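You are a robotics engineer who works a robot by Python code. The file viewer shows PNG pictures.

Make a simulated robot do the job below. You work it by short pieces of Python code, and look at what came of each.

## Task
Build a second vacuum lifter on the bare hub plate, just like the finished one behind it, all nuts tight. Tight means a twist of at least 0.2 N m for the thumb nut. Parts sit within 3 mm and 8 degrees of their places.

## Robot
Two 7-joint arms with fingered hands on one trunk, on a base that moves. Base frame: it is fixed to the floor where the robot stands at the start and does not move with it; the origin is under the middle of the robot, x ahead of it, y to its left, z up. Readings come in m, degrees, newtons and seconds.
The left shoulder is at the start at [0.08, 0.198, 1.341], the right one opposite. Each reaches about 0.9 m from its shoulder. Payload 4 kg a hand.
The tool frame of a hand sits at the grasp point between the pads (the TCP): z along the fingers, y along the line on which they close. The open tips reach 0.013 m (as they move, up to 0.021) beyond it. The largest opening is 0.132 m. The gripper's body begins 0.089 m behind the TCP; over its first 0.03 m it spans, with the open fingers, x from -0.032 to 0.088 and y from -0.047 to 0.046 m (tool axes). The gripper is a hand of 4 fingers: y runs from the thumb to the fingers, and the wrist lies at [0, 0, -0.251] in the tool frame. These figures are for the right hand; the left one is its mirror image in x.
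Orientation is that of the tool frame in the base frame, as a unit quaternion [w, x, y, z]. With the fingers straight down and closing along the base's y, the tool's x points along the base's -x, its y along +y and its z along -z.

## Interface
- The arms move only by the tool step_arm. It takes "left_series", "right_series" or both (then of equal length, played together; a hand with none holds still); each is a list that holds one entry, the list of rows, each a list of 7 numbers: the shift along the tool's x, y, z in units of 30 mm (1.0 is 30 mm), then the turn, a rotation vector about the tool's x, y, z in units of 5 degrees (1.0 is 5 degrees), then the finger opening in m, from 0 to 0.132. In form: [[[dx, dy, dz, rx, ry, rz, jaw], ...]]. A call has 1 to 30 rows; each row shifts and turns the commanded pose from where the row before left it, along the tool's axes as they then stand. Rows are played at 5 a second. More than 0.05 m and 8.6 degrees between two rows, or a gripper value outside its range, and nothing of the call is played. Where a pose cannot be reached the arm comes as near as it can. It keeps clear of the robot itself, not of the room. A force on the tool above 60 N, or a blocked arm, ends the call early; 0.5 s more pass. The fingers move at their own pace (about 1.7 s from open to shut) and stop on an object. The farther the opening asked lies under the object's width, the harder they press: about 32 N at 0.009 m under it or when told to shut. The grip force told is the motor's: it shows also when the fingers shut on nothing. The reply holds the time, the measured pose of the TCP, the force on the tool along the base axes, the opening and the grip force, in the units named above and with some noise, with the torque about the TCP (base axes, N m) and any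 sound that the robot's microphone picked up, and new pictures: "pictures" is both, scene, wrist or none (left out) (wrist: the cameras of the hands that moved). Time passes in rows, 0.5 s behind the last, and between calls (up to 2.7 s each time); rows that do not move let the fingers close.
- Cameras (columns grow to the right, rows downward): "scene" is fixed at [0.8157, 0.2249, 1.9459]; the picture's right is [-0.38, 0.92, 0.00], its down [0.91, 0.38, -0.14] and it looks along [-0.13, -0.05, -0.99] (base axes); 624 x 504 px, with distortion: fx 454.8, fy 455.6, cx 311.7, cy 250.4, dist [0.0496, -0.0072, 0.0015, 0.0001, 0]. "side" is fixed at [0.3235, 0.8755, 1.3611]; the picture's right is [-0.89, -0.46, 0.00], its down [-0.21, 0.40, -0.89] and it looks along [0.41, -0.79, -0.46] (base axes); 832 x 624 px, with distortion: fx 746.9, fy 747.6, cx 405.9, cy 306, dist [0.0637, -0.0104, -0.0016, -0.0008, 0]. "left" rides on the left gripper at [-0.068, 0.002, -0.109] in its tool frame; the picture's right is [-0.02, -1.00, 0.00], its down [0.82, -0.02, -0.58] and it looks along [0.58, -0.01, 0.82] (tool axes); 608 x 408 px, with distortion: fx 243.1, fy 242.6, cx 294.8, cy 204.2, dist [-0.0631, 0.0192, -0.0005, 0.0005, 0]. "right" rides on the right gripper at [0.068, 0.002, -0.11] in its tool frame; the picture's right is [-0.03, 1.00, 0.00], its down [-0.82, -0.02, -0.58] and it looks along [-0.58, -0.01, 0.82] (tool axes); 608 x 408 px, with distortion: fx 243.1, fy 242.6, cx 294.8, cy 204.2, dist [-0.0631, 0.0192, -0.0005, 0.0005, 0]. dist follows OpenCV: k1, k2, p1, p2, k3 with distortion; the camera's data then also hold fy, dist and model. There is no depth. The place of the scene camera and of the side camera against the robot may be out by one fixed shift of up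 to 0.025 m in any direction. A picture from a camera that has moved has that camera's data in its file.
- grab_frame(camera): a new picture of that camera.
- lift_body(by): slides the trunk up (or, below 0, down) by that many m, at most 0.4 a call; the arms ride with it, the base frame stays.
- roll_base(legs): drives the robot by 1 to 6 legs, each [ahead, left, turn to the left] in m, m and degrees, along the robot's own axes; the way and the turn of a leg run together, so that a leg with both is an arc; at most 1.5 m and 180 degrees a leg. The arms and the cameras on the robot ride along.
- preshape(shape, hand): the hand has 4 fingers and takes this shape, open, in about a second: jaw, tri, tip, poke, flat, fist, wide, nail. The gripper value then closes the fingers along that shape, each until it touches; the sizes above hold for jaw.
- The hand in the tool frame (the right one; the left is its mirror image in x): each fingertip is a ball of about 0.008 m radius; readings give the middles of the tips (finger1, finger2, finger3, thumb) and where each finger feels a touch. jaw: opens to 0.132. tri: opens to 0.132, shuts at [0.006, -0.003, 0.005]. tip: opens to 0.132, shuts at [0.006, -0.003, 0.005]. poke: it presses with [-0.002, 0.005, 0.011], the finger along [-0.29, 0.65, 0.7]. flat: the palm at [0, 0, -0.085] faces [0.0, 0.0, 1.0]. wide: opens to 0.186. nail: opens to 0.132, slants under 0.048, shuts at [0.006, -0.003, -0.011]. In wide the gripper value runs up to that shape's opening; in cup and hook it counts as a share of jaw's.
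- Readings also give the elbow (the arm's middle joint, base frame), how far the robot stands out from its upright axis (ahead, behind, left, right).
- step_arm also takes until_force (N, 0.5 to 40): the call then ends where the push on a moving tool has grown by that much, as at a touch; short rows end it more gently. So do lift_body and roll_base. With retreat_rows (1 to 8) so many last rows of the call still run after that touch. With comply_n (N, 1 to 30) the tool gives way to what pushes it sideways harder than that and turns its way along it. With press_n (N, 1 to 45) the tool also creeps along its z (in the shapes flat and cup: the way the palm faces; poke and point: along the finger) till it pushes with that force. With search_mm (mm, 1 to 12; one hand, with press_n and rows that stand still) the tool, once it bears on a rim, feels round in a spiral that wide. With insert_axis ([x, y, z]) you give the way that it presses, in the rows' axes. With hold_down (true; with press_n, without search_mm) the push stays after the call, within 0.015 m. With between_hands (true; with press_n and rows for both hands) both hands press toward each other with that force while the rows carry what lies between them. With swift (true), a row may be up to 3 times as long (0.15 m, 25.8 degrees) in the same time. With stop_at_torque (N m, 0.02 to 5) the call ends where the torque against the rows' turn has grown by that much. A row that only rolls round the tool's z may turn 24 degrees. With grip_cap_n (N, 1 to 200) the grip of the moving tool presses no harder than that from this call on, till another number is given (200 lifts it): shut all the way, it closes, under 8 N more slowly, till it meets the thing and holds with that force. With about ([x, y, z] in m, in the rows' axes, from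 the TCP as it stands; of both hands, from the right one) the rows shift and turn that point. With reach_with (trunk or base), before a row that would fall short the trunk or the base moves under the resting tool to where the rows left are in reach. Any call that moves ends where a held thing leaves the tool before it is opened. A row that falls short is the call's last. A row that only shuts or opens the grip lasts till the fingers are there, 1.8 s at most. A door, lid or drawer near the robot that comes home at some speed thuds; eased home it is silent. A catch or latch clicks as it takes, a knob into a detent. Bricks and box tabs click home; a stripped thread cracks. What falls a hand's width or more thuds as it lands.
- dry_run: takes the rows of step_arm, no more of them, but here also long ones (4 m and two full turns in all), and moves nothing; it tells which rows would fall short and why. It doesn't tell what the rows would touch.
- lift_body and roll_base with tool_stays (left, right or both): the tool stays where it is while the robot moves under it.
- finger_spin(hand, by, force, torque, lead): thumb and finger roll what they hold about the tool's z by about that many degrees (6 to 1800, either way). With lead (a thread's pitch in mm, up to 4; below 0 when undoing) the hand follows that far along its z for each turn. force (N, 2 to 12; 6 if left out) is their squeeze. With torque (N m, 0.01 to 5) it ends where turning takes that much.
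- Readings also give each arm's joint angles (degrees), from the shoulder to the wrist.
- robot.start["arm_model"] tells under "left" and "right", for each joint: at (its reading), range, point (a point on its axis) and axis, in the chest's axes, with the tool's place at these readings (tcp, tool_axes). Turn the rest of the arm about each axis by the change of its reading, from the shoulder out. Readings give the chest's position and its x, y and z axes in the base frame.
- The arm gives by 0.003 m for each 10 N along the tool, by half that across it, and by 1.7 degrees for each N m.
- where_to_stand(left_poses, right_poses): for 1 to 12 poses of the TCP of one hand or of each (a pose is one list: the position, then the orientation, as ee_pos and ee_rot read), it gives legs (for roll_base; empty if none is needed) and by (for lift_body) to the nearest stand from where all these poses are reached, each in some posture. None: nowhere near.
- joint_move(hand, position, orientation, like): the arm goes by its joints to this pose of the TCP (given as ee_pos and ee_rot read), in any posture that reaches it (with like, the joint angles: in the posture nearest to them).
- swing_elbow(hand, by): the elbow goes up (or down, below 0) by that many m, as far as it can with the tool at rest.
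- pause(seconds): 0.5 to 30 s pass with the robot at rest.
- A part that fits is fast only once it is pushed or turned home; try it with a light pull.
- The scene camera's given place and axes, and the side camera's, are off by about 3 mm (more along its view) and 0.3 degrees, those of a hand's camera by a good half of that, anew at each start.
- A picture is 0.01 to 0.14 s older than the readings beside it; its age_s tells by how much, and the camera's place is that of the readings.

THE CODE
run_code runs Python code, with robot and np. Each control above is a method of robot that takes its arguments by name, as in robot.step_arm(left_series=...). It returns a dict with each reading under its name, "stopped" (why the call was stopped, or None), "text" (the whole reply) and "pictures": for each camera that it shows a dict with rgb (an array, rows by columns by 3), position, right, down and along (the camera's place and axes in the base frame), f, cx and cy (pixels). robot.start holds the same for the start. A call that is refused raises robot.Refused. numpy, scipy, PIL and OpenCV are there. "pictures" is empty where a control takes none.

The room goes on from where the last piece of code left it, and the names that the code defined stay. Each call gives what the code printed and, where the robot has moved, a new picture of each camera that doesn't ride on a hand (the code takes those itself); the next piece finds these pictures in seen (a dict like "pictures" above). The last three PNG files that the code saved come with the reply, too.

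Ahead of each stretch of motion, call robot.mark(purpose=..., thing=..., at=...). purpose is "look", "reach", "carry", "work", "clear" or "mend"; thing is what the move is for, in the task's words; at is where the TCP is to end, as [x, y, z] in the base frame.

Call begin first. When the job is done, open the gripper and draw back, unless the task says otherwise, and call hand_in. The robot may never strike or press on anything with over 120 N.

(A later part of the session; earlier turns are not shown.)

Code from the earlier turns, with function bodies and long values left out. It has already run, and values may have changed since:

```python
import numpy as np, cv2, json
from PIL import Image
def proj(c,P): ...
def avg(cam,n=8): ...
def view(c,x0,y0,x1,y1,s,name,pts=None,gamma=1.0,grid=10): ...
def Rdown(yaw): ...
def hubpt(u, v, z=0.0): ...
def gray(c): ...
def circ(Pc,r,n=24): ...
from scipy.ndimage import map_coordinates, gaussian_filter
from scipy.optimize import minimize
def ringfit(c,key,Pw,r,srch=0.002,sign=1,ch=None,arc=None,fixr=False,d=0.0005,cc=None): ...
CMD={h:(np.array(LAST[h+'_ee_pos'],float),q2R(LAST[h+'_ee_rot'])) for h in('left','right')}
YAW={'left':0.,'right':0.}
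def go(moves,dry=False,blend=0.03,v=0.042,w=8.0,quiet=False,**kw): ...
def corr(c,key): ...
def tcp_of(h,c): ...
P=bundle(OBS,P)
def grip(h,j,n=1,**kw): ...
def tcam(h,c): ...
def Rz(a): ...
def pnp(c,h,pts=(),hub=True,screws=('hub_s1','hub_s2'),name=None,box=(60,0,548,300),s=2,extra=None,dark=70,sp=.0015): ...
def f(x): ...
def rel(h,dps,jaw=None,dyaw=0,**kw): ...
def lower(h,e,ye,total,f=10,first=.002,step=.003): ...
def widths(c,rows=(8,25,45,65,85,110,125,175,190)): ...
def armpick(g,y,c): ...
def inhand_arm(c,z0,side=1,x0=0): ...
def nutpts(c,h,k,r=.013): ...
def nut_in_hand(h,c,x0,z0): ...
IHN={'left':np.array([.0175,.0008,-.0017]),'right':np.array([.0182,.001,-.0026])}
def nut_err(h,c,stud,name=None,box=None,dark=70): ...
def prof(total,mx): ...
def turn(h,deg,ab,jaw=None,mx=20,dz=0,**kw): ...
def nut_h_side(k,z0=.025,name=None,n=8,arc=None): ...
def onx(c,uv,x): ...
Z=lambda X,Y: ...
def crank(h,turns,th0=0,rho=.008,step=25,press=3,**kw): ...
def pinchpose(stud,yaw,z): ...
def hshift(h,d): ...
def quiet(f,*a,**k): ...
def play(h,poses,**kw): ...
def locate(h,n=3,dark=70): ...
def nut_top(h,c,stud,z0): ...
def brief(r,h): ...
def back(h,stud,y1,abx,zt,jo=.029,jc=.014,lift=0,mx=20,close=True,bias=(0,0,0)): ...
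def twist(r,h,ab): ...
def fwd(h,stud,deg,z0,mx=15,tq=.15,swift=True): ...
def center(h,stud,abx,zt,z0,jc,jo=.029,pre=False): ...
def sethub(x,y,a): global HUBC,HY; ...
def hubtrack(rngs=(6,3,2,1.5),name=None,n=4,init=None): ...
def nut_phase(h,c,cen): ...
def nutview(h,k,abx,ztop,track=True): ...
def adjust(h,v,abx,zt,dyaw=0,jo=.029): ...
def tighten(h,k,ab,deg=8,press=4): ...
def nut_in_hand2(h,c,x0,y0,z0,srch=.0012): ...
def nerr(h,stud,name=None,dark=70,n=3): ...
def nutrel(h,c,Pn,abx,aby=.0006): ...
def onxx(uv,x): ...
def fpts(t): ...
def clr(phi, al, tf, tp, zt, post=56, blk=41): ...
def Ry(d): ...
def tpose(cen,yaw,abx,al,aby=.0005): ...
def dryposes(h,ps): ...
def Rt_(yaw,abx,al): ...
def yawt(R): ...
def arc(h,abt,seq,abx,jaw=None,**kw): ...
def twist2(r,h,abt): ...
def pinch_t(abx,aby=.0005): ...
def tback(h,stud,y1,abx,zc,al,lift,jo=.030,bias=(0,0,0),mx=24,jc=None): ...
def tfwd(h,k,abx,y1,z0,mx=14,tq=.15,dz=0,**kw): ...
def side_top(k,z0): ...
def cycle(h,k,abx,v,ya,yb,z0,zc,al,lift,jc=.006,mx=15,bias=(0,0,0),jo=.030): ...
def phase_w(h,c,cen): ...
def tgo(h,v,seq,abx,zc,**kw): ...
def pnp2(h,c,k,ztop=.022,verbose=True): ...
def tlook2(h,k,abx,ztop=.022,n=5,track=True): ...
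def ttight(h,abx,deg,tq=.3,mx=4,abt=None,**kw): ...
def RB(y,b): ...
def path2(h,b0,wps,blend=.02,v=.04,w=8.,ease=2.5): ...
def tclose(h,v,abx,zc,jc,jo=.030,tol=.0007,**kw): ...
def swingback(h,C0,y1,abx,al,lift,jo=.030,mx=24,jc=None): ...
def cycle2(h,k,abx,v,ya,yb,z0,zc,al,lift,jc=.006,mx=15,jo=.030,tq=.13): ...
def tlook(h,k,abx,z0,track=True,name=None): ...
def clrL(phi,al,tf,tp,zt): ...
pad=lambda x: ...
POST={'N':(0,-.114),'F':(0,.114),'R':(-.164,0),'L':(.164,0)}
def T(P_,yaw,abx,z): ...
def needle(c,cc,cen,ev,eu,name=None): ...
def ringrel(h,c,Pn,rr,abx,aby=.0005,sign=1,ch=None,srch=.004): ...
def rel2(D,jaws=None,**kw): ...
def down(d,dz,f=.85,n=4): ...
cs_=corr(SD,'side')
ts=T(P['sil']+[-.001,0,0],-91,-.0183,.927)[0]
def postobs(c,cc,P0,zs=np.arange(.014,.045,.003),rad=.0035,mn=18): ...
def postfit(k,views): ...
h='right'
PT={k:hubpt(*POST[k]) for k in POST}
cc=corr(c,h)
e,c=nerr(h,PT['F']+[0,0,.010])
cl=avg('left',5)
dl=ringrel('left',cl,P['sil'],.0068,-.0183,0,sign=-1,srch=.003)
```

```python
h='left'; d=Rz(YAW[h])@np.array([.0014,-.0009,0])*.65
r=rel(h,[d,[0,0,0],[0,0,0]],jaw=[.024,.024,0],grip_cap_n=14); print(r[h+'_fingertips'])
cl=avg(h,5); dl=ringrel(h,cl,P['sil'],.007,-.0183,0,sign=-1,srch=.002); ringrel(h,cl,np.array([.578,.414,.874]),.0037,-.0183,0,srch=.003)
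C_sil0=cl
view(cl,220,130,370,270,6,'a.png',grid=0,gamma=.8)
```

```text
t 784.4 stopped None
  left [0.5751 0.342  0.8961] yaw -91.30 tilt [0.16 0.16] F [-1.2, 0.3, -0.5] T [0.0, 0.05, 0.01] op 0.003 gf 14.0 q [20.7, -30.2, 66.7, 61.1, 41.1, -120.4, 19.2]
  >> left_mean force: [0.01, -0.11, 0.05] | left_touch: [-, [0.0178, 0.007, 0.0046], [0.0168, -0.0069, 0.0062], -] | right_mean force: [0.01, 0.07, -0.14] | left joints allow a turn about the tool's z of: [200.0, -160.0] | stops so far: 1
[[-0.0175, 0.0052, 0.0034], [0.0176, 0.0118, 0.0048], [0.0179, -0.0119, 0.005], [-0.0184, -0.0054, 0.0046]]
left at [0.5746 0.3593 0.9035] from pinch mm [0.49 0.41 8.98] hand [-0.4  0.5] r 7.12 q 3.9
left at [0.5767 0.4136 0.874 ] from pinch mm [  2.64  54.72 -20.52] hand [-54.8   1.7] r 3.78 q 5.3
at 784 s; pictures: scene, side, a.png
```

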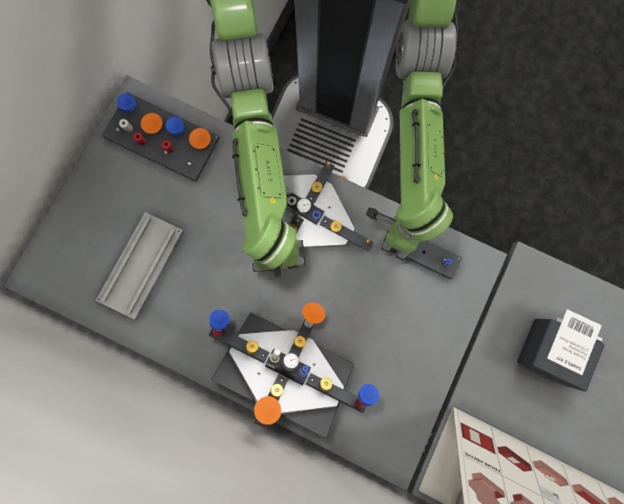

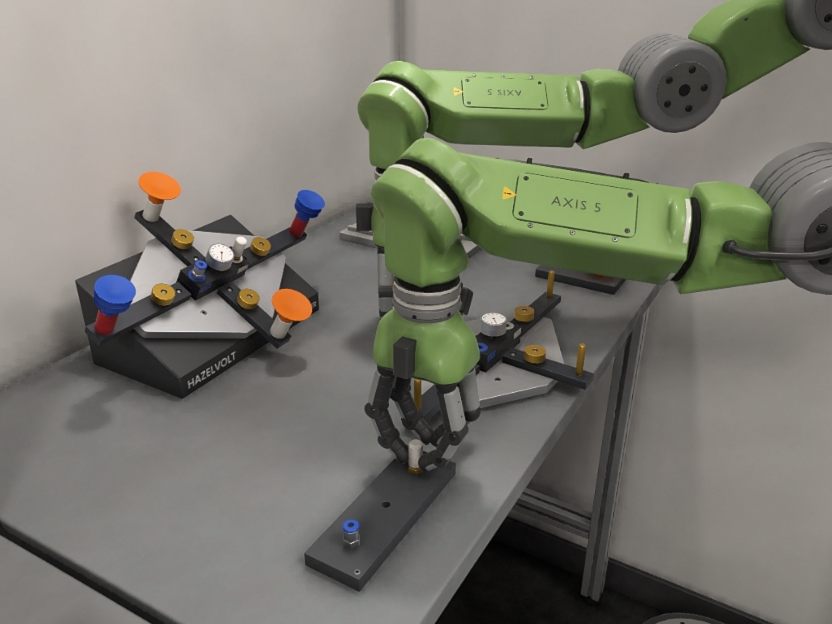

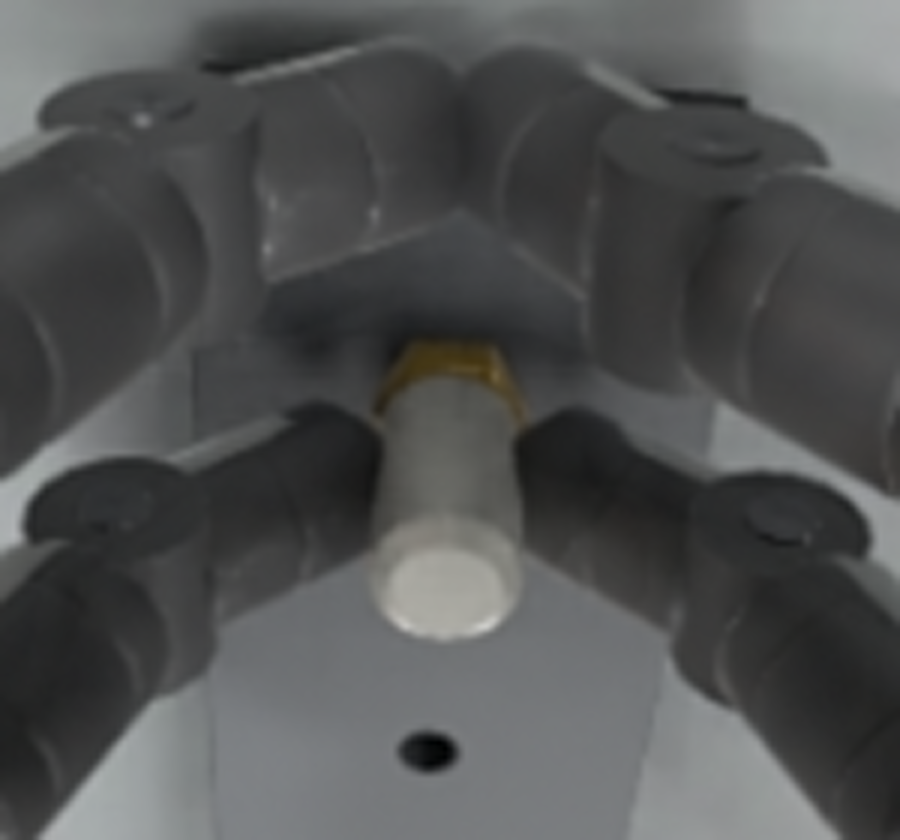

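```python
IHN['left']=np.array([-.0186,.0003,-.0205]); ys=YAW['left']-4.4; tS=P['B_w']-Rz(ys)@IHN['left']
CMD['right']=(np.array(r['right_ee_pos']),CMD['right'][1]); CMD['left']=(np.array(r['left_ee_pos']),CMD['left'][1])
tr1=T(P['r1'],0,-.0183,.93)[0]
robot.mark(purpose='carry',thing='silencer (left hand; the right reaches for a red spacer)',at=[float(tS[0]),float(tS[1]),.918])
r=rel2({'left':[[0,0,.003],[0,0,.007],[0,0,.010]],'right':[[0,0,.004],[0,0,.012],[0,0,.016]]})
M={'left':[(CMD['left'][0]+[0,0,.052],YAW['left'],0),(np.r_[tS[:2],.968],ys,0),(np.r_[tS[:2],.8978+.0205+.016],ys,0)],
   'right':[(CMD['right'][0]+[-.01,-.02,.022],28,.030),(np.r_[tr1[:2],.96],0,.030),(tr1,0,.030)]}
go(M,dry=True,blend=.02)
r=go(M,blend=.02)
cr=avg('right',5); cl=avg('left',5)
E=pnp(cl,'left',name='a.png',box=(100,0,520,330),s=2.5,extra=circ(P['B_w'],.0043,10))
view(cr,100,0,520,330,2.4,'b.png',pts=proj(corr(cr,'right'),[P[k] for k in('r1','r2','o1','b1')]),grid=50,gamma=.8)
```

```text
t 785.6 stopped None
  left [0.5742 0.3426 0.9151] yaw -91.30 tilt [0.16 0.16] F [-0.3, -0.1, -1.1] T [0.0, -0.02, -0.03] op 0.0027 gf 14.2 q [20.8, -31.8, 70.4, 61.6, 43.3, -124.2, 21.4]
  right [0.7232 0.1119 0.9408] yaw 29.80 tilt [0.08 0.14] F [-0.4, -0.1, -0.4] T [0.04, 0.01, 0.02] op 0.0303 gf 0.0 q [-31.1, 36.1, 14.2, 47.8, 138.6, 121.1, 49.8]
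  >> left_touch: [-, [0.0186, 0.0067, 0.0052], [0.0169, -0.0067, 0.0049], -] | left joints allow a turn about the tool's z of: [210.0, -160.0] | right joints allow a turn about the tool's z of: [120.0, -230.0] | stops so far: 1
13 rows: every row is in reach
left fingertips at the last pose, as now bent (base frame): [[0.588, 0.049, 0.928], [0.599, 0.084, 0.927], [0.575, 0.086, 0.927], [0.578, 0.049, 0.928]]
right fingertips at the last pose, as now bent (base frame): [[0.577, -0.214, 0.923], [0.613, -0.214, 0.923], [0.613, -0.259, 0.923], [0.576, -0.26, 0.923]]
t 789.2 stopped None
  left [0.5865 0.0661 0.9307] yaw -95.59 tilt [-0.01 -0.16] F [0.2, -0.3, 0.7] T [0.01, -0.01, 0.01] op 0.0027 gf 13.9 q [-23.7, -29.9, 77.3, 52.5, 43.3, -124.0, 61.3]
  right [ 0.5961 -0.2375  0.9282] yaw -0.11 tilt [0.   0.34] F [-0.3, -0.1, 0.0] T [0.0, 0.0, 0.0] op 0.0303 gf 0.0 q [9.8, -16.0, 41.7, 85.8, 122.4, 145.2, 22.5]
  >> left_touch: [-, [0.0182, 0.0069, 0.0052], [0.0177, -0.0071, 0.0055], -] | left joints allow a turn about the tool's z of: [250.0, -110.0] | right joints allow a turn about the tool's z of: [160.0, -210.0] | stops so far: 1
  err mm [-0.4 -0.2 -3.6] rows 13
  err mm [-1.8 -0.1 -1.8] rows 13
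pnp d [ 1.08 -1.02  1.13] [ 0.04 -0.01  0.14] infl -0.08 edges 88 med 0.08 pts [-0.8 -0.5]
at 789 s; pictures: scene, side, a.png, b.png
```

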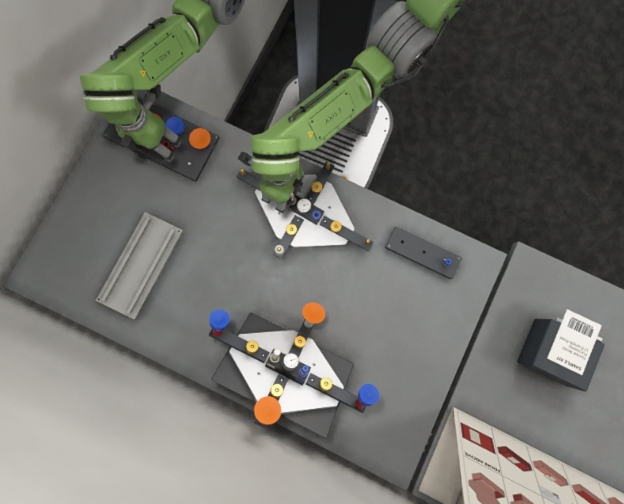

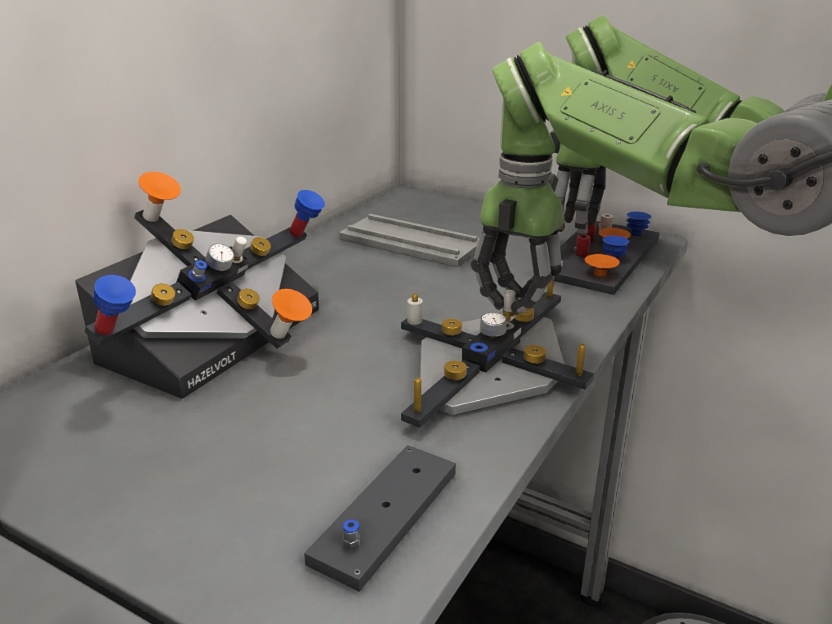

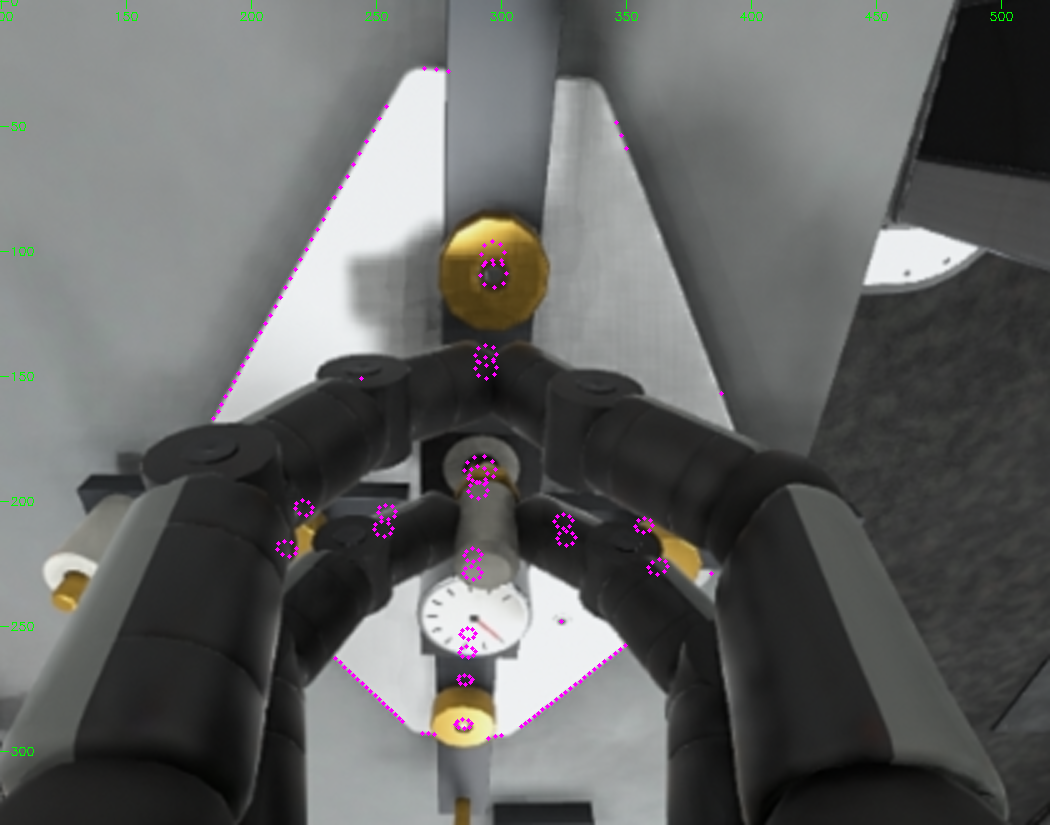

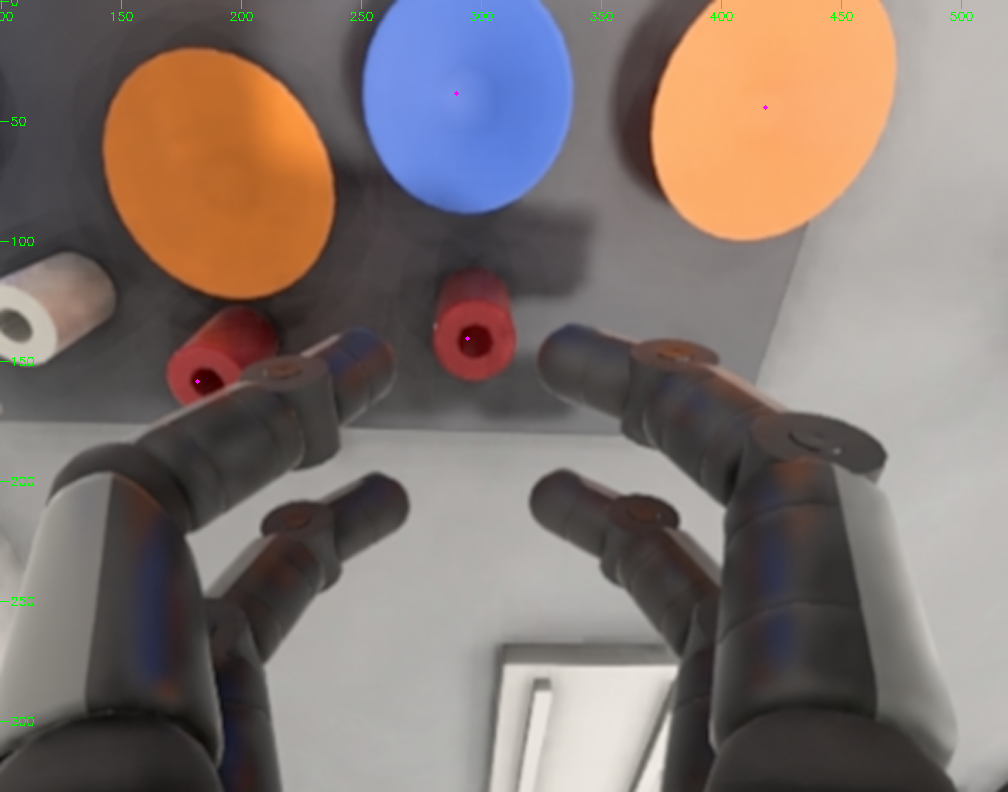

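```python
h='left'; tc=tcam(h,cl); cc=corr(cl,h); sd=avg('side',10)
e,_=nerr(h,P['B_w']); p,Rt=tcp_of(h,cl); base=p+Rt@Rdown(0).T@IHN[h]
def hexw(cen,r,yaw): a=np.radians(yaw+30+60*np.arange(6)); return cen+r*np.c_[np.cos(a),np.sin(a),0*a]
a=view(cl,270,165,320,245,10,None,pts=np.vstack([proj(cc,circ(P['B_w'],.0043,16)),proj(cc,circ(P['B_w'],.0096,16)),proj(tc,hexw(IHN[h],.0083,0))]),grid=0,gamma=.55)
b=view(C_sil0,270,165,320,245,10,None,pts=proj(tc,hexw(IHN[h],.0083,0)),grid=0,gamma=.55)
s=view(sd,490,283,530,333,16,None,pts=proj(cs_,[base+[0,0,.0295],base,base-[0,0,.008],P['B_w']]),grid=0,gamma=.55)
Image.fromarray(np.hstack([a,b,s])).save('a.png')
print(ringfit(cl,h,P['B_w'],.0096,.002,sign=-1)[0]-P['B_w'])
```

```text
tcp [0.585  0.0645 0.9321] yaw -95.5 err mm [-1.81 -1.81 13.87]
[-0.0003 -0.0001  0.    ]
at 789 s; pictures: a.png
```

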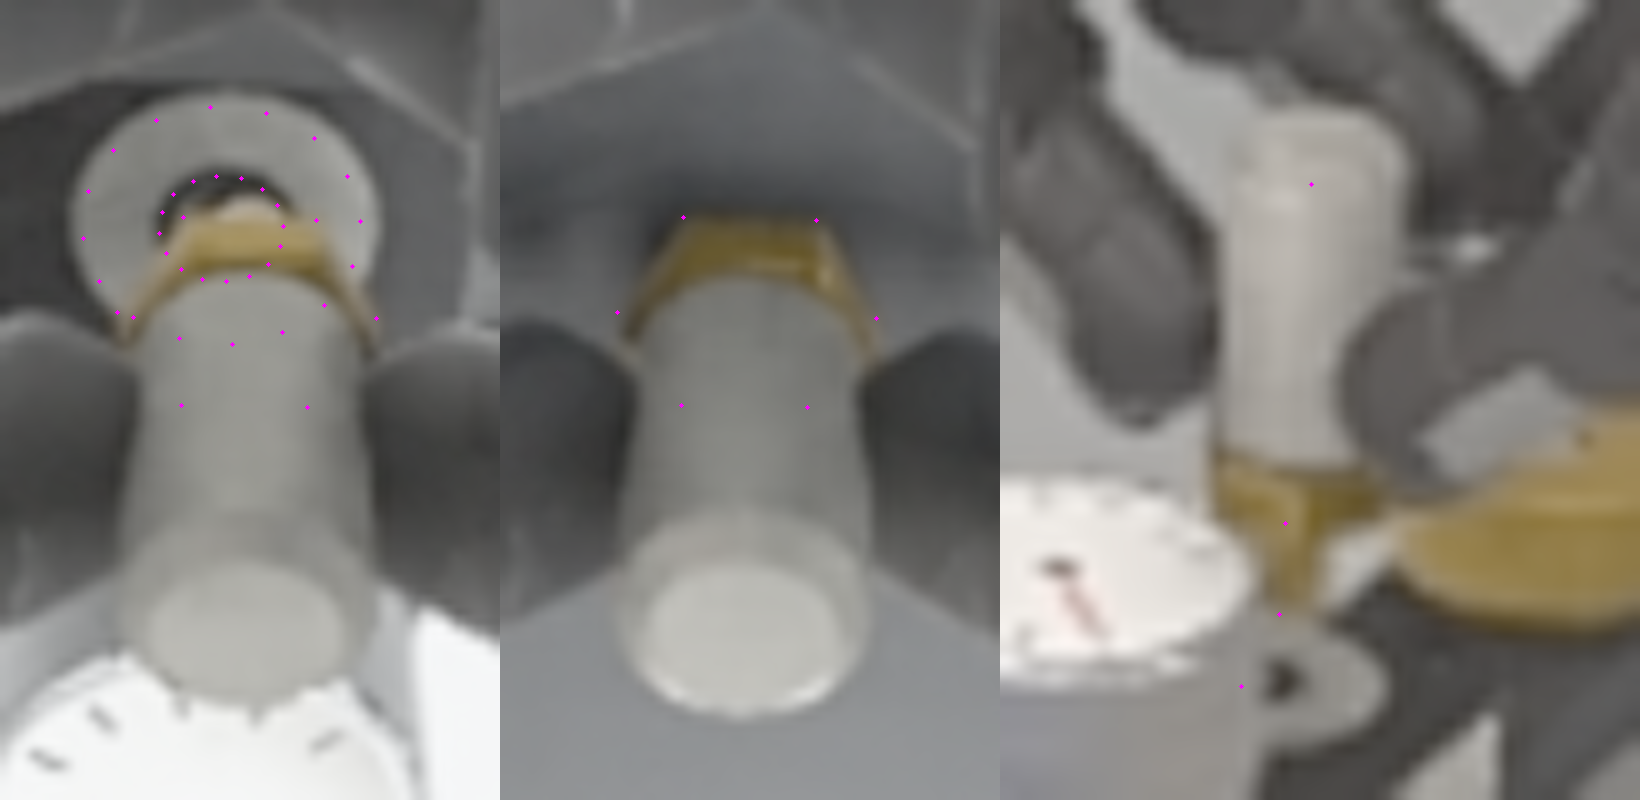

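```python
IHN[h]=np.array([-.0186,.0001,-.0205]); Bw=P['B_w']+[-.0003,-.0001,0]
e,c=nerr(h,Bw)
rel(h,[[-e[0]*.45,-e[1]*.45,-.0015],[-e[0]*.35,-e[1]*.35,-.0015]],until_force=2.5)
e,c=nerr(h,Bw)
if np.hypot(*e[:2])<.0012 and e[2]>.0088:
    r=lower(h,e*.75,0,e[2]+.002,f=3,first=.001,step=.002)
    e,c=nerr(h,Bw)
sd=avg('side',8); cc=corr(c,h)
Image.fromarray(np.hstack([view(c,270,165,320,245,10,None,pts=proj(cc,circ(Bw,.0108,16)),grid=0,gamma=.55),view(sd,490,283,530,333,16,None,grid=0,gamma=.55)])).save('a.png')
```

```text
tcp [0.5848 0.0643 0.9322] yaw -95.5 err mm [-1.89 -1.88 13.97]
t 790.0 stopped None
  left [0.5866 0.0675 0.9289] yaw -95.59 tilt [-0.01 -0.16] F [-0.4, -1.0, -0.3] T [0.0, -0.01, 0.03] op 0.0027 gf 14.2 q [-23.3, -29.6, 76.7, 52.4, 43.0, -123.5, 60.7]
  >> left_touch: [-, [0.0175, 0.007, 0.0054], [0.0176, -0.0077, 0.0047], -] | left joints allow a turn about the tool's z of: [250.0, -110.0] | stops so far: 1
tcp [0.5864 0.0675 0.9295] yaw -95.5 err mm [-0.39  1.25 11.23]
at 790 s; pictures: scene, side, a.png
```

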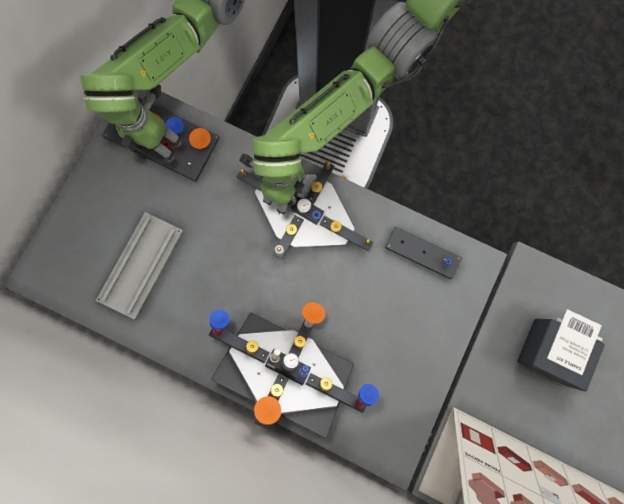

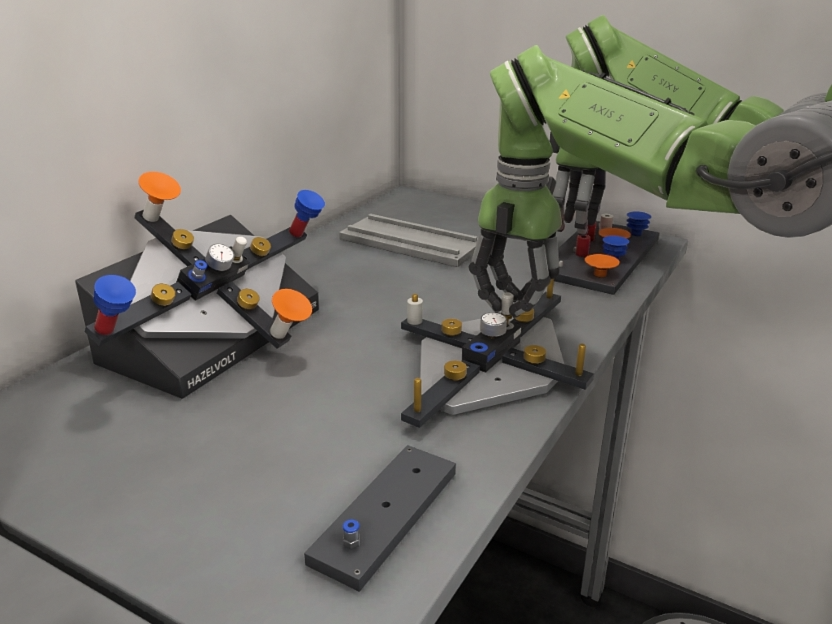

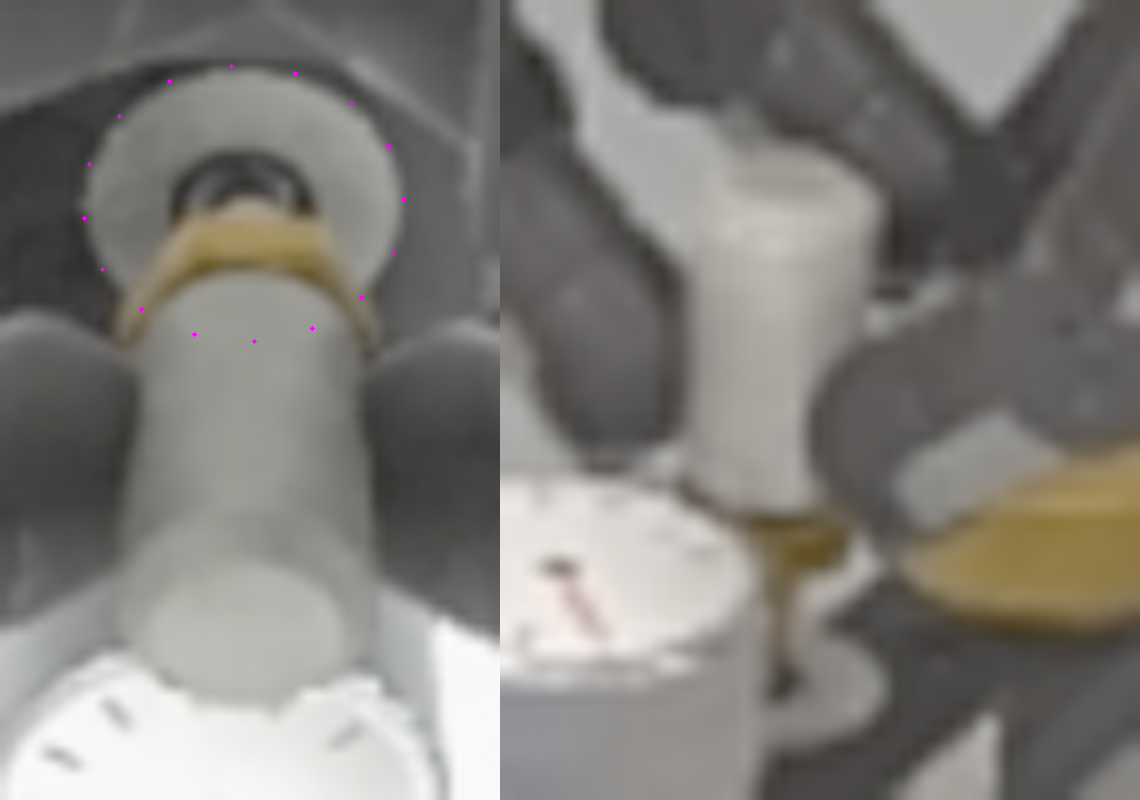

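```python
rel(h,[[-e[0]*.6,-e[1]*.45,-.0012]],until_force=2.5)
e,c=nerr(h,Bw)
if np.hypot(*e[:2])<.001 and e[2]>.0084:
    r=lower(h,e*.5,0,e[2]+.002,f=3,first=.001,step=.002)
    e,c=nerr(h,Bw)
sd=avg('side',8); cc=corr(c,h)
Image.fromarray(np.hstack([view(c,270,165,320,245,10,None,pts=proj(cc,circ(Bw,.0108,16)),grid=0,gamma=.55),view(sd,490,283,530,333,16,None,grid=0,gamma=.55)])).save('a.png')
```

```text
t 790.7 stopped None
  left [0.5874 0.0686 0.9287] yaw -95.59 tilt [0. 0.] F [0.2, 0.2, 0.0] T [-0.02, 0.03, -0.01] op 0.0027 gf 14.1 q [-23.4, -29.4, 76.5, 52.3, 42.9, -123.3, 60.6]
  >> left_touch: [-, [0.0192, 0.0073, 0.0054], [0.0175, -0.0074, 0.0046], -] | left joints allow a turn about the tool's z of: [250.0, -110.0] | stops so far: 1
tcp [0.5865 0.0662 0.9282] yaw -95.5 err mm [-0.27  0.03  9.96]
t 792.4 stopped stopped in row 5 (left hand): the force on the tool changed by as much as was asked; the commanded pose now lies on the row's line, as far along as the tool got
  left [0.5871 0.0684 0.9254] yaw -95.59 tilt [0. 0.] F [0.1, 0.4, 0.1] T [-0.02, -0.02, -0.01] op 0.0027 gf 13.9 q [-23.3, -29.1, 76.2, 52.1, 42.6, -122.9, 60.4]
  >> left_touch: [-, [0.0178, 0.0064, 0.0048], [0.0183, -0.0071, 0.0053], -] | left joints allow a turn about the tool's z of: [250.0, -110.0] | stops so far: 1 | stopped in row 5 (left hand): the force on the tool changed by as much as was asked; the commanded pose now lies on the row's line, as far along as the tool got
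  went down mm 3.3
tcp [0.5876 0.0669 0.9261] yaw -95.5 err mm [0.83 0.65 7.85]
at 792 s; pictures: scene, side, a.png
```

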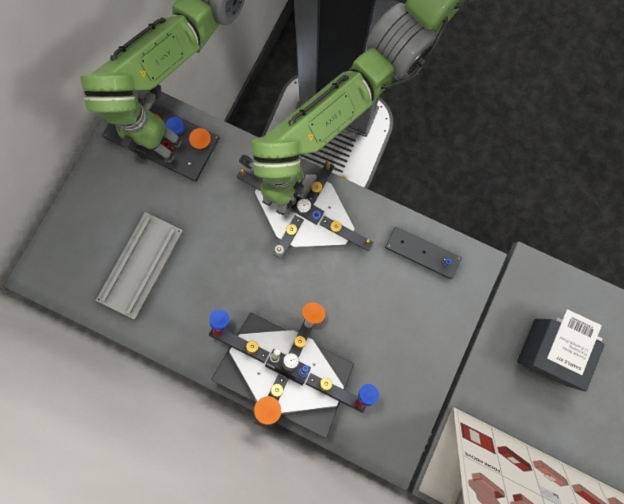

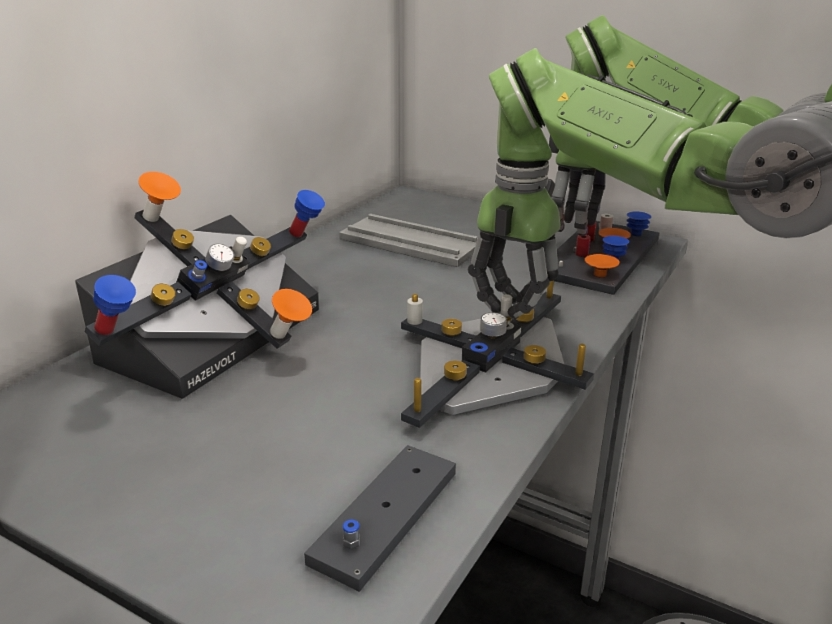

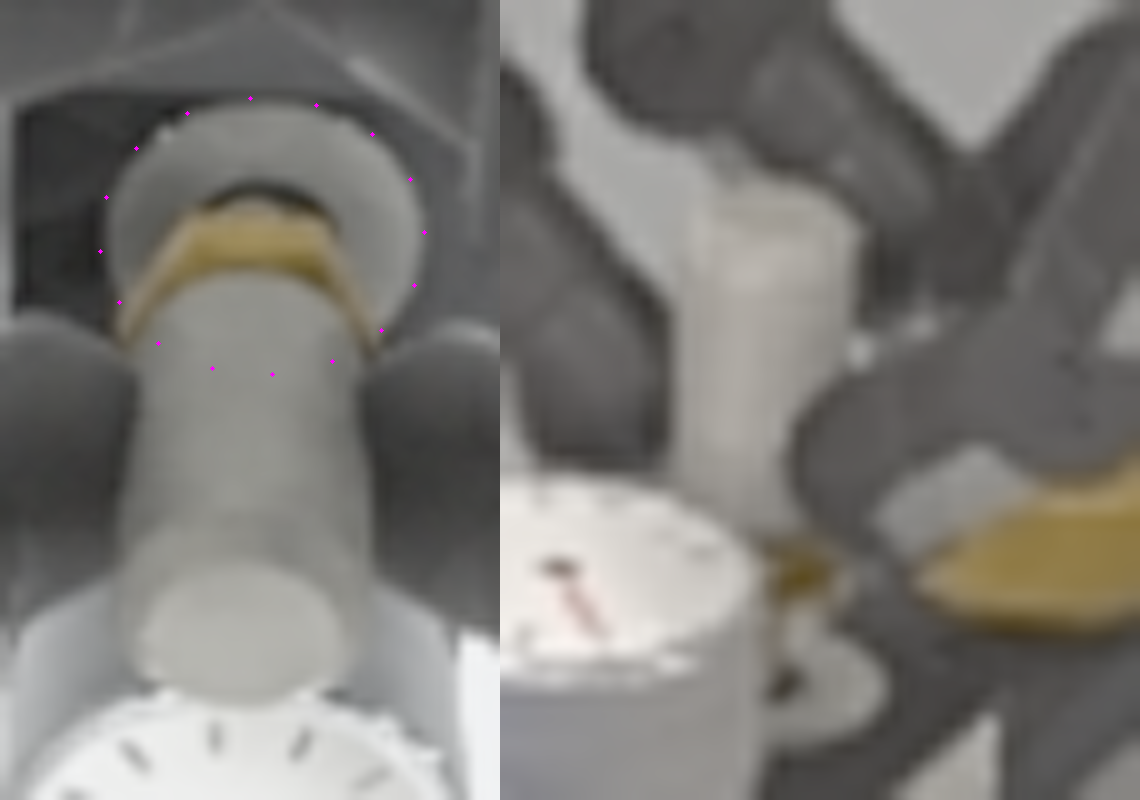

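```python
rel(h,[[-e[0]*.55,-e[1]*.5,.0002]])
e,c=nerr(h,Bw)
if np.hypot(*e[:2])<.0007:
    r=rel(h,[[0,0,-.0015]]*7,until_force=3)
    e,c=nerr(h,Bw)
sd=avg('side',8); cc=corr(c,h)
Image.fromarray(np.hstack([view(c,270,165,320,245,10,None,pts=proj(cc,circ(Bw,.0108,16)),grid=0,gamma=.55),view(sd,490,283,530,333,16,None,grid=0,gamma=.55)])).save('a.png')
```

```text
t 792.8 stopped None
  left [0.5872 0.0673 0.9251] yaw -95.59 tilt [0. 0.] F [-0.4, 1.1, 0.6] T [0.01, 0.01, 0.0] op 0.0027 gf 14.1 q [-23.5, -29.0, 76.1, 52.0, 42.6, -122.8, 60.4]
  >> left_touch: [-, [0.0183, 0.0073, 0.0053], [0.0177, -0.0073, 0.0046], -] | left joints allow a turn about the tool's z of: [250.0, -110.0] | stops so far: 1
tcp [0.5871 0.0665 0.9262] yaw -95.5 err mm [0.39 0.25 7.91]
t 795.0 stopped stopped in row 7 (left hand): the force on the tool changed by as much as was asked; the commanded pose now lies on the row's line, as far along as the tool got
  left [0.5865 0.0688 0.9168] yaw -95.59 tilt [0. 0.] F [0.8, 2.1, 0.3] T [0.04, 0.0, -0.04] op 0.0027 gf 14.4 q [-23.4, -28.8, 74.9, 52.0, 41.6, -121.3, 59.5]
  >> left_touch: [-, [0.0181, 0.0067, 0.0048], [0.0181, -0.0081, 0.0051], -] | left joints allow a turn about the tool's z of: [250.0, -120.0] | heard: snap | stops so far: 1 | stopped in row 7 (left hand): the force on the tool changed by as much as was asked; the commanded pose now lies on the row's line, as far along as the tool got
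tcp [0.5868 0.0672 0.9177] yaw -95.5 err mm [ 0.02  1.06 -0.51]
at 795 s; pictures: scene, side, a.png
```

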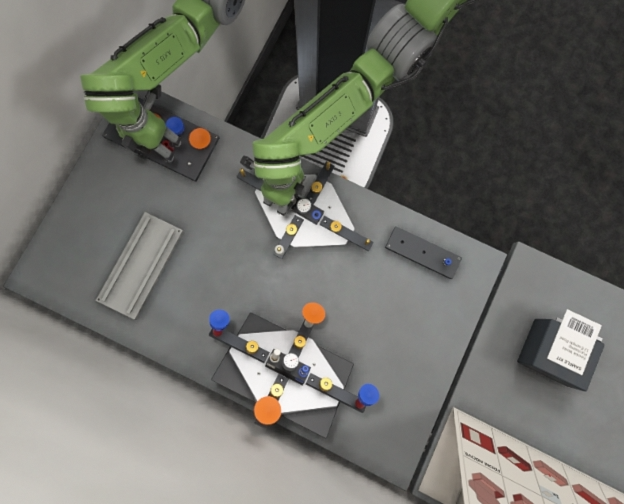

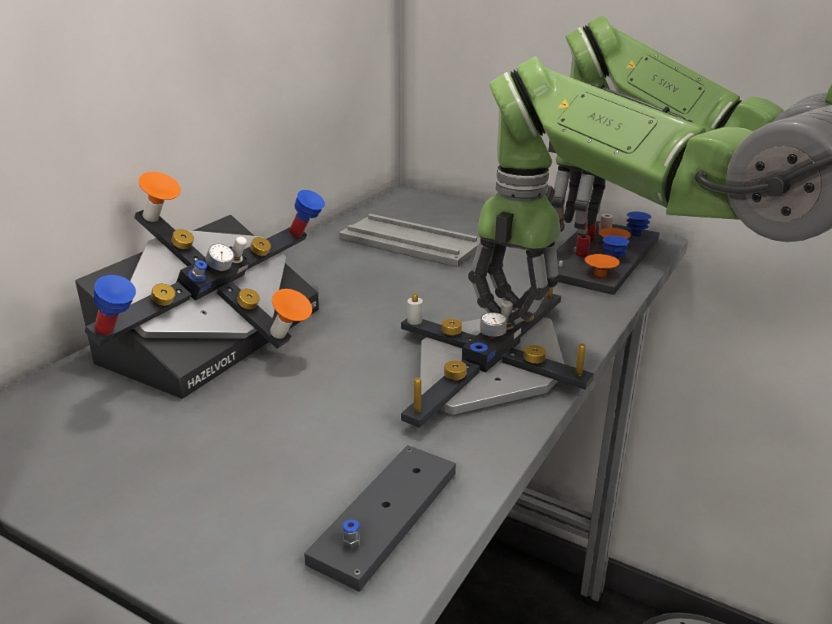

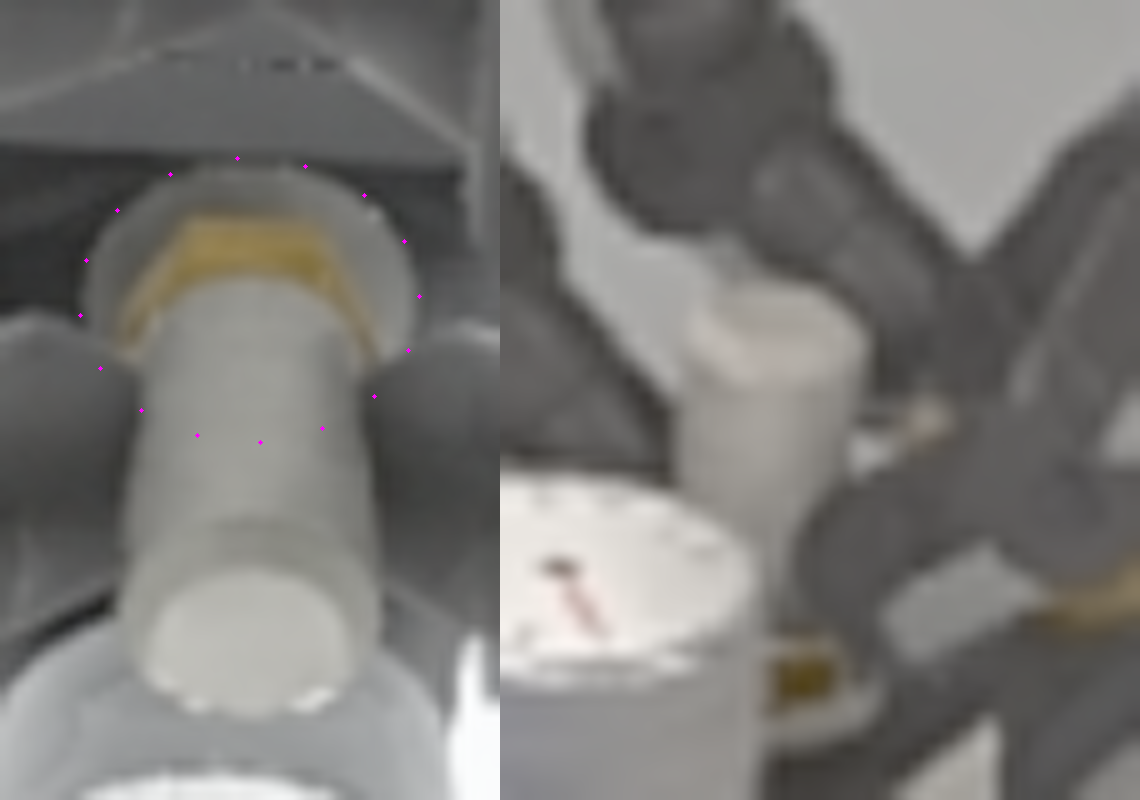

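```python
cr=avg('right',4); dr=ringrel('right',cr,P['r1'],.0042,-.0183,.001,ch=(1,0,0)); ringrel('right',cr,P['r1'],.01,-.0183,.001,sign=-1,ch=(1,-.5,-.5))
robot.mark(purpose='reach',thing='red spacer for the right arm (the left hand lets go of the silencer)',at=[float(tr1[0]),float(tr1[1]),.901])
r=rel2({'right':down(dr,dr[2]-.0025,f=.75),'left':[[0,0,0]]*4},{'left':.026,'right':.028})
cr=avg('right',4); dr=ringrel('right',cr,P['r1'],.0042,-.0183,.001,ch=(1,0,0)); ringrel('right',cr,P['r1'],.01,-.0183,.001,sign=-1,ch=(1,-.5,-.5))
assert np.hypot(*dr[:2])<.0025
d=np.r_[dr[:2],0]*.55*(np.hypot(*dr[:2])>.0007)
r=rel('right',([d,[0,0,0]] if d.any() else [])+[[0,0,0]],jaw=([.028,.028] if d.any() else [])+[0],grip_cap_n=12); print(r['right_fingertips'])
cr=avg('right',4); dr=ringrel('right',cr,P['r1'],.0042,-.0183,0,ch=(1,0,0)); ringrel('right',cr,P['r1'],.01,-.0183,0,sign=-1,ch=(1,-.5,-.5))
view(cr,225,85,370,190,6,'b.png',grid=0,gamma=.7)
```

```text
right at [ 0.5802 -0.2361  0.9043] from pinch mm [  1.63   0.46 -23.84] hand [1.6 0.5] r 4.18 q 4.5
right at [ 0.5801 -0.2362  0.9043] from pinch mm [  1.55   0.39 -23.84] hand [1.5 0.4] r 9.94 q 4.1
t 796.1 stopped None
  right [ 0.5965 -0.2363  0.9029] yaw -0.11 tilt [0.   0.23] F [0.7, -0.4, -0.6] T [0.04, -0.01, 0.01] op 0.0276 gf 0.0 q [9.5, -13.8, 35.7, 86.2, 127.6, 138.4, 27.9]
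  left [0.5869 0.0656 0.9162] yaw -95.59 tilt [0. 0.] F [0.3, 0.5, 1.4] T [0.0, 0.01, 0.04] op 0.0264 gf 0.1 q [-23.5, -28.7, 74.8, 52.0, 41.6, -121.2, 59.5]
  >> left joints allow a turn about the tool's z of: [250.0, -120.0] | right joints allow a turn about the tool's z of: [150.0, -210.0] | stops so far: 1
right at [ 0.5799 -0.2369  0.9043] from pinch mm [ 0.68 -0.35  1.04] hand [ 0.7 -0.3] r 4.23 q 5.2
right at [ 0.5798 -0.2369  0.9043] from pinch mm [ 0.55 -0.39  1.04] hand [ 0.5 -0.4] r 10.00 q 4.5
t 797.7 stopped None
  right [ 0.5987 -0.2375  0.9025] yaw 0.00 tilt [0.11 0.46] F [-0.6, -0.2, 0.6] T [0.02, -0.01, -0.01] op 0.0137 gf 0.0 q [9.6, -13.6, 35.5, 86.0, 127.8, 138.2, 28.0]
  >> left_mean force: [0.14, 0.19, -0.05] | right_mean force: [-0.01, 0.08, -0.09] | right_touch: [[0.0194, 0.0116, 0.0049], -, -, [0.0183, -0.0084, 0.0046]] | right joints allow a turn about the tool's z of: [150.0, -210.0] | stops so far: 1
[[0.0182, 0.0192, 0.0049], [-0.0181, 0.0118, 0.0054], [-0.0175, -0.01, 0.0044], [0.0192, -0.0159, 0.0049]]
right at [ 0.5792 -0.2361  0.9043] from pinch mm [-0.12  1.74  1.33] hand [-0.1  1.7] r 4.24 q 5.2
right at [ 0.5791 -0.2361  0.9043] from pinch mm [-0.24  1.72  1.33] hand [-0.2  1.7] r 10.07 q 4.1
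at 798 s; pictures: scene, side, b.png
```

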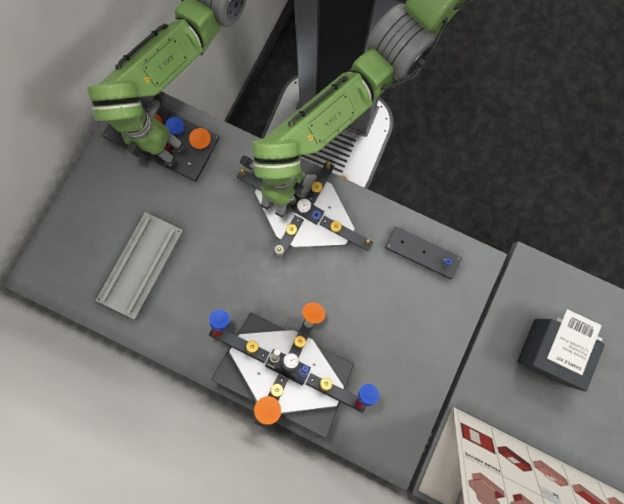

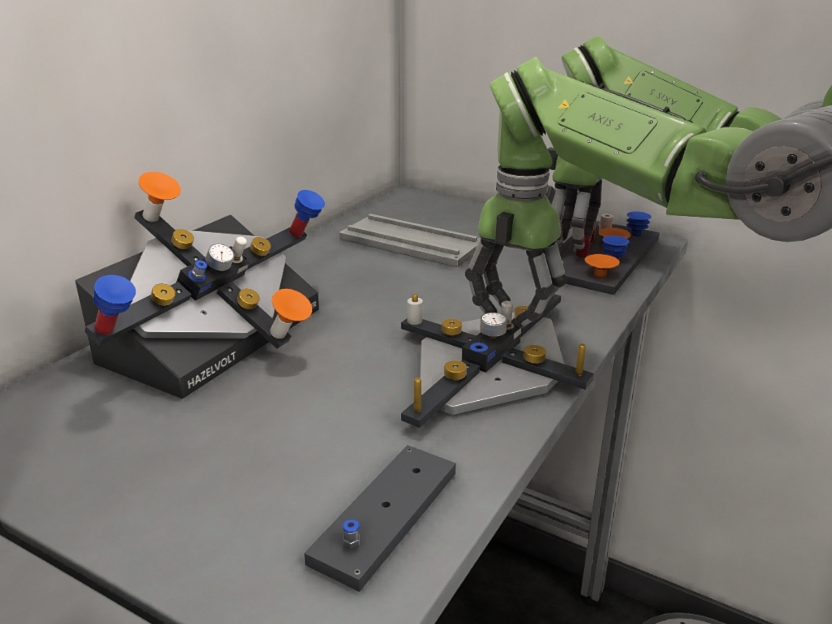

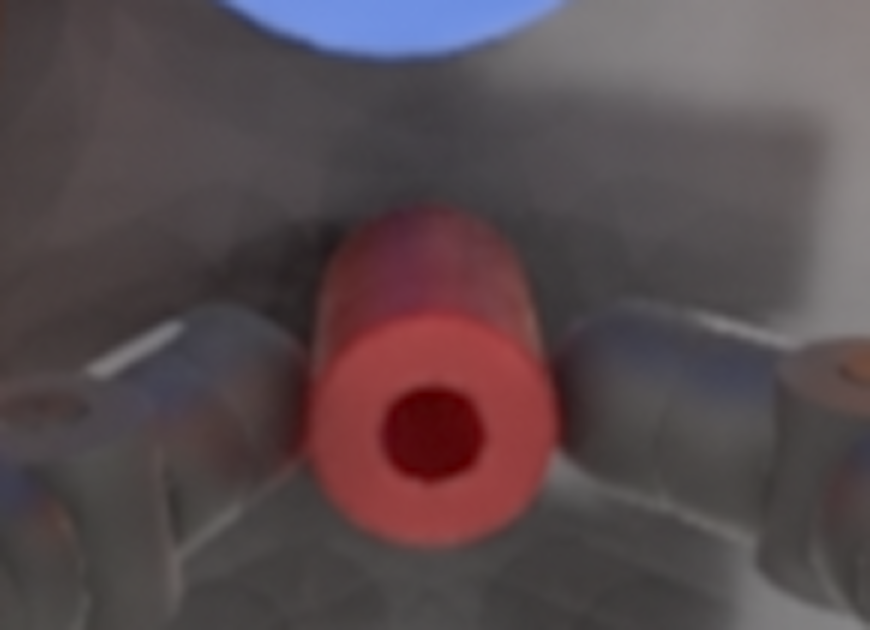

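```python
r=grip('right',0.0,1)
def arcfit(c,cc,P0,rr,ch,sign,dirn,srch=.003,span=75):
    """centre of a circle (radius rr, height P0[2]) from its arc round the direction dirn (deg)"""
    im=c['rgbf']; G=im@np.array(ch,np.float32) if ch is not None else gray(c); G=gaussian_filter(G,.5); a=np.radians(dirn+np.linspace(-span,span,31)); U=np.c_[np.cos(a),np.sin(a),0*a]
    def sc(x):
        f=lambda q:(lambda uv:map_coordinates(G,[uv[:,1],uv[:,0]],order=1,mode='nearest'))(proj(cc,P0+[x[0],x[1],0]+q*U))
        v_=f(rr+.0005)-f(rr-.0005); v_=np.abs(v_) if sign==0 else sign*v_; return np.mean(np.sign(v_)*np.sqrt(np.abs(v_)+4)-2*np.sign(v_))
    gr=np.arange(-srch,srch+1e-6,.0004); b=max((sc([x,y]),x,y) for x in gr for y in gr); x0=np.array(b[1:])
    s=minimize(lambda x:-sc(x),x0,method='Nelder-Mead',options=dict(xatol=1e-5,fatol=1e-4,initial_simplex=np.vstack([x0,x0+np.eye(2)*3e-4])))
    return P0+[s.x[0],s.x[1],0],-s.fun
def spacer_in_hand(c,zt,red,name=None):
    tc=tcam('right',c); a,ra,qa=ringfit(c,'right',np.array([-.0185,.0015,zt]),.0042,.003,cc=tc,**({'ch':(1,0,0)} if red else {}))
    b,qb=arcfit(c,tc,a-[0,0,.030],.01,(1,-.5,-.5) if red else None,-1 if red else 0,180,.002)
    print('top',np.round(a*1000,2),round(ra*1000,2),round(qa,1),'bottom',np.round(b*1000,2),round(qb,1))
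    if name: view(c,255,100,345,190,9,name,pts=proj(tc,np.vstack([circ(a,.01),circ(b,.01)])),grid=0,gamma=.7)
    return a,b
cr=avg('right',5); a,b=spacer_in_hand(cr,.0017,True,'a.png')
```

```text
t 798.4 stopped None
  right [ 0.5987 -0.2375  0.9026] yaw 0.00 tilt [0.11 0.46] F [0.7, 0.2, 0.0] T [0.01, 0.01, -0.03] op 0.0095 gf 7.5 q [9.6, -13.6, 35.5, 86.0, 127.8, 138.2, 28.0]
  >> left_mean force: [-0.01, 0.05, 0.13] | right_mean force: [-0.18, -0.24, 0.09] | right_touch: [[0.0198, 0.0116, 0.0051], -, -, [0.0169, -0.0078, 0.0052]] | right joints allow a turn about the tool's z of: [150.0, -210.0] | stops so far: 1
  tips [[0.018, 0.0167, 0.0046], [-0.0183, 0.0073, 0.0052], [-0.0176, -0.0042, 0.0046], [0.0183, -0.0139, 0.0057]]
top [-18.59   2.02   1.7 ] 4.22 4.9 bottom [-18.31   1.7  -28.3 ] 2.2
at 798 s; pictures: scene, side, a.png
```

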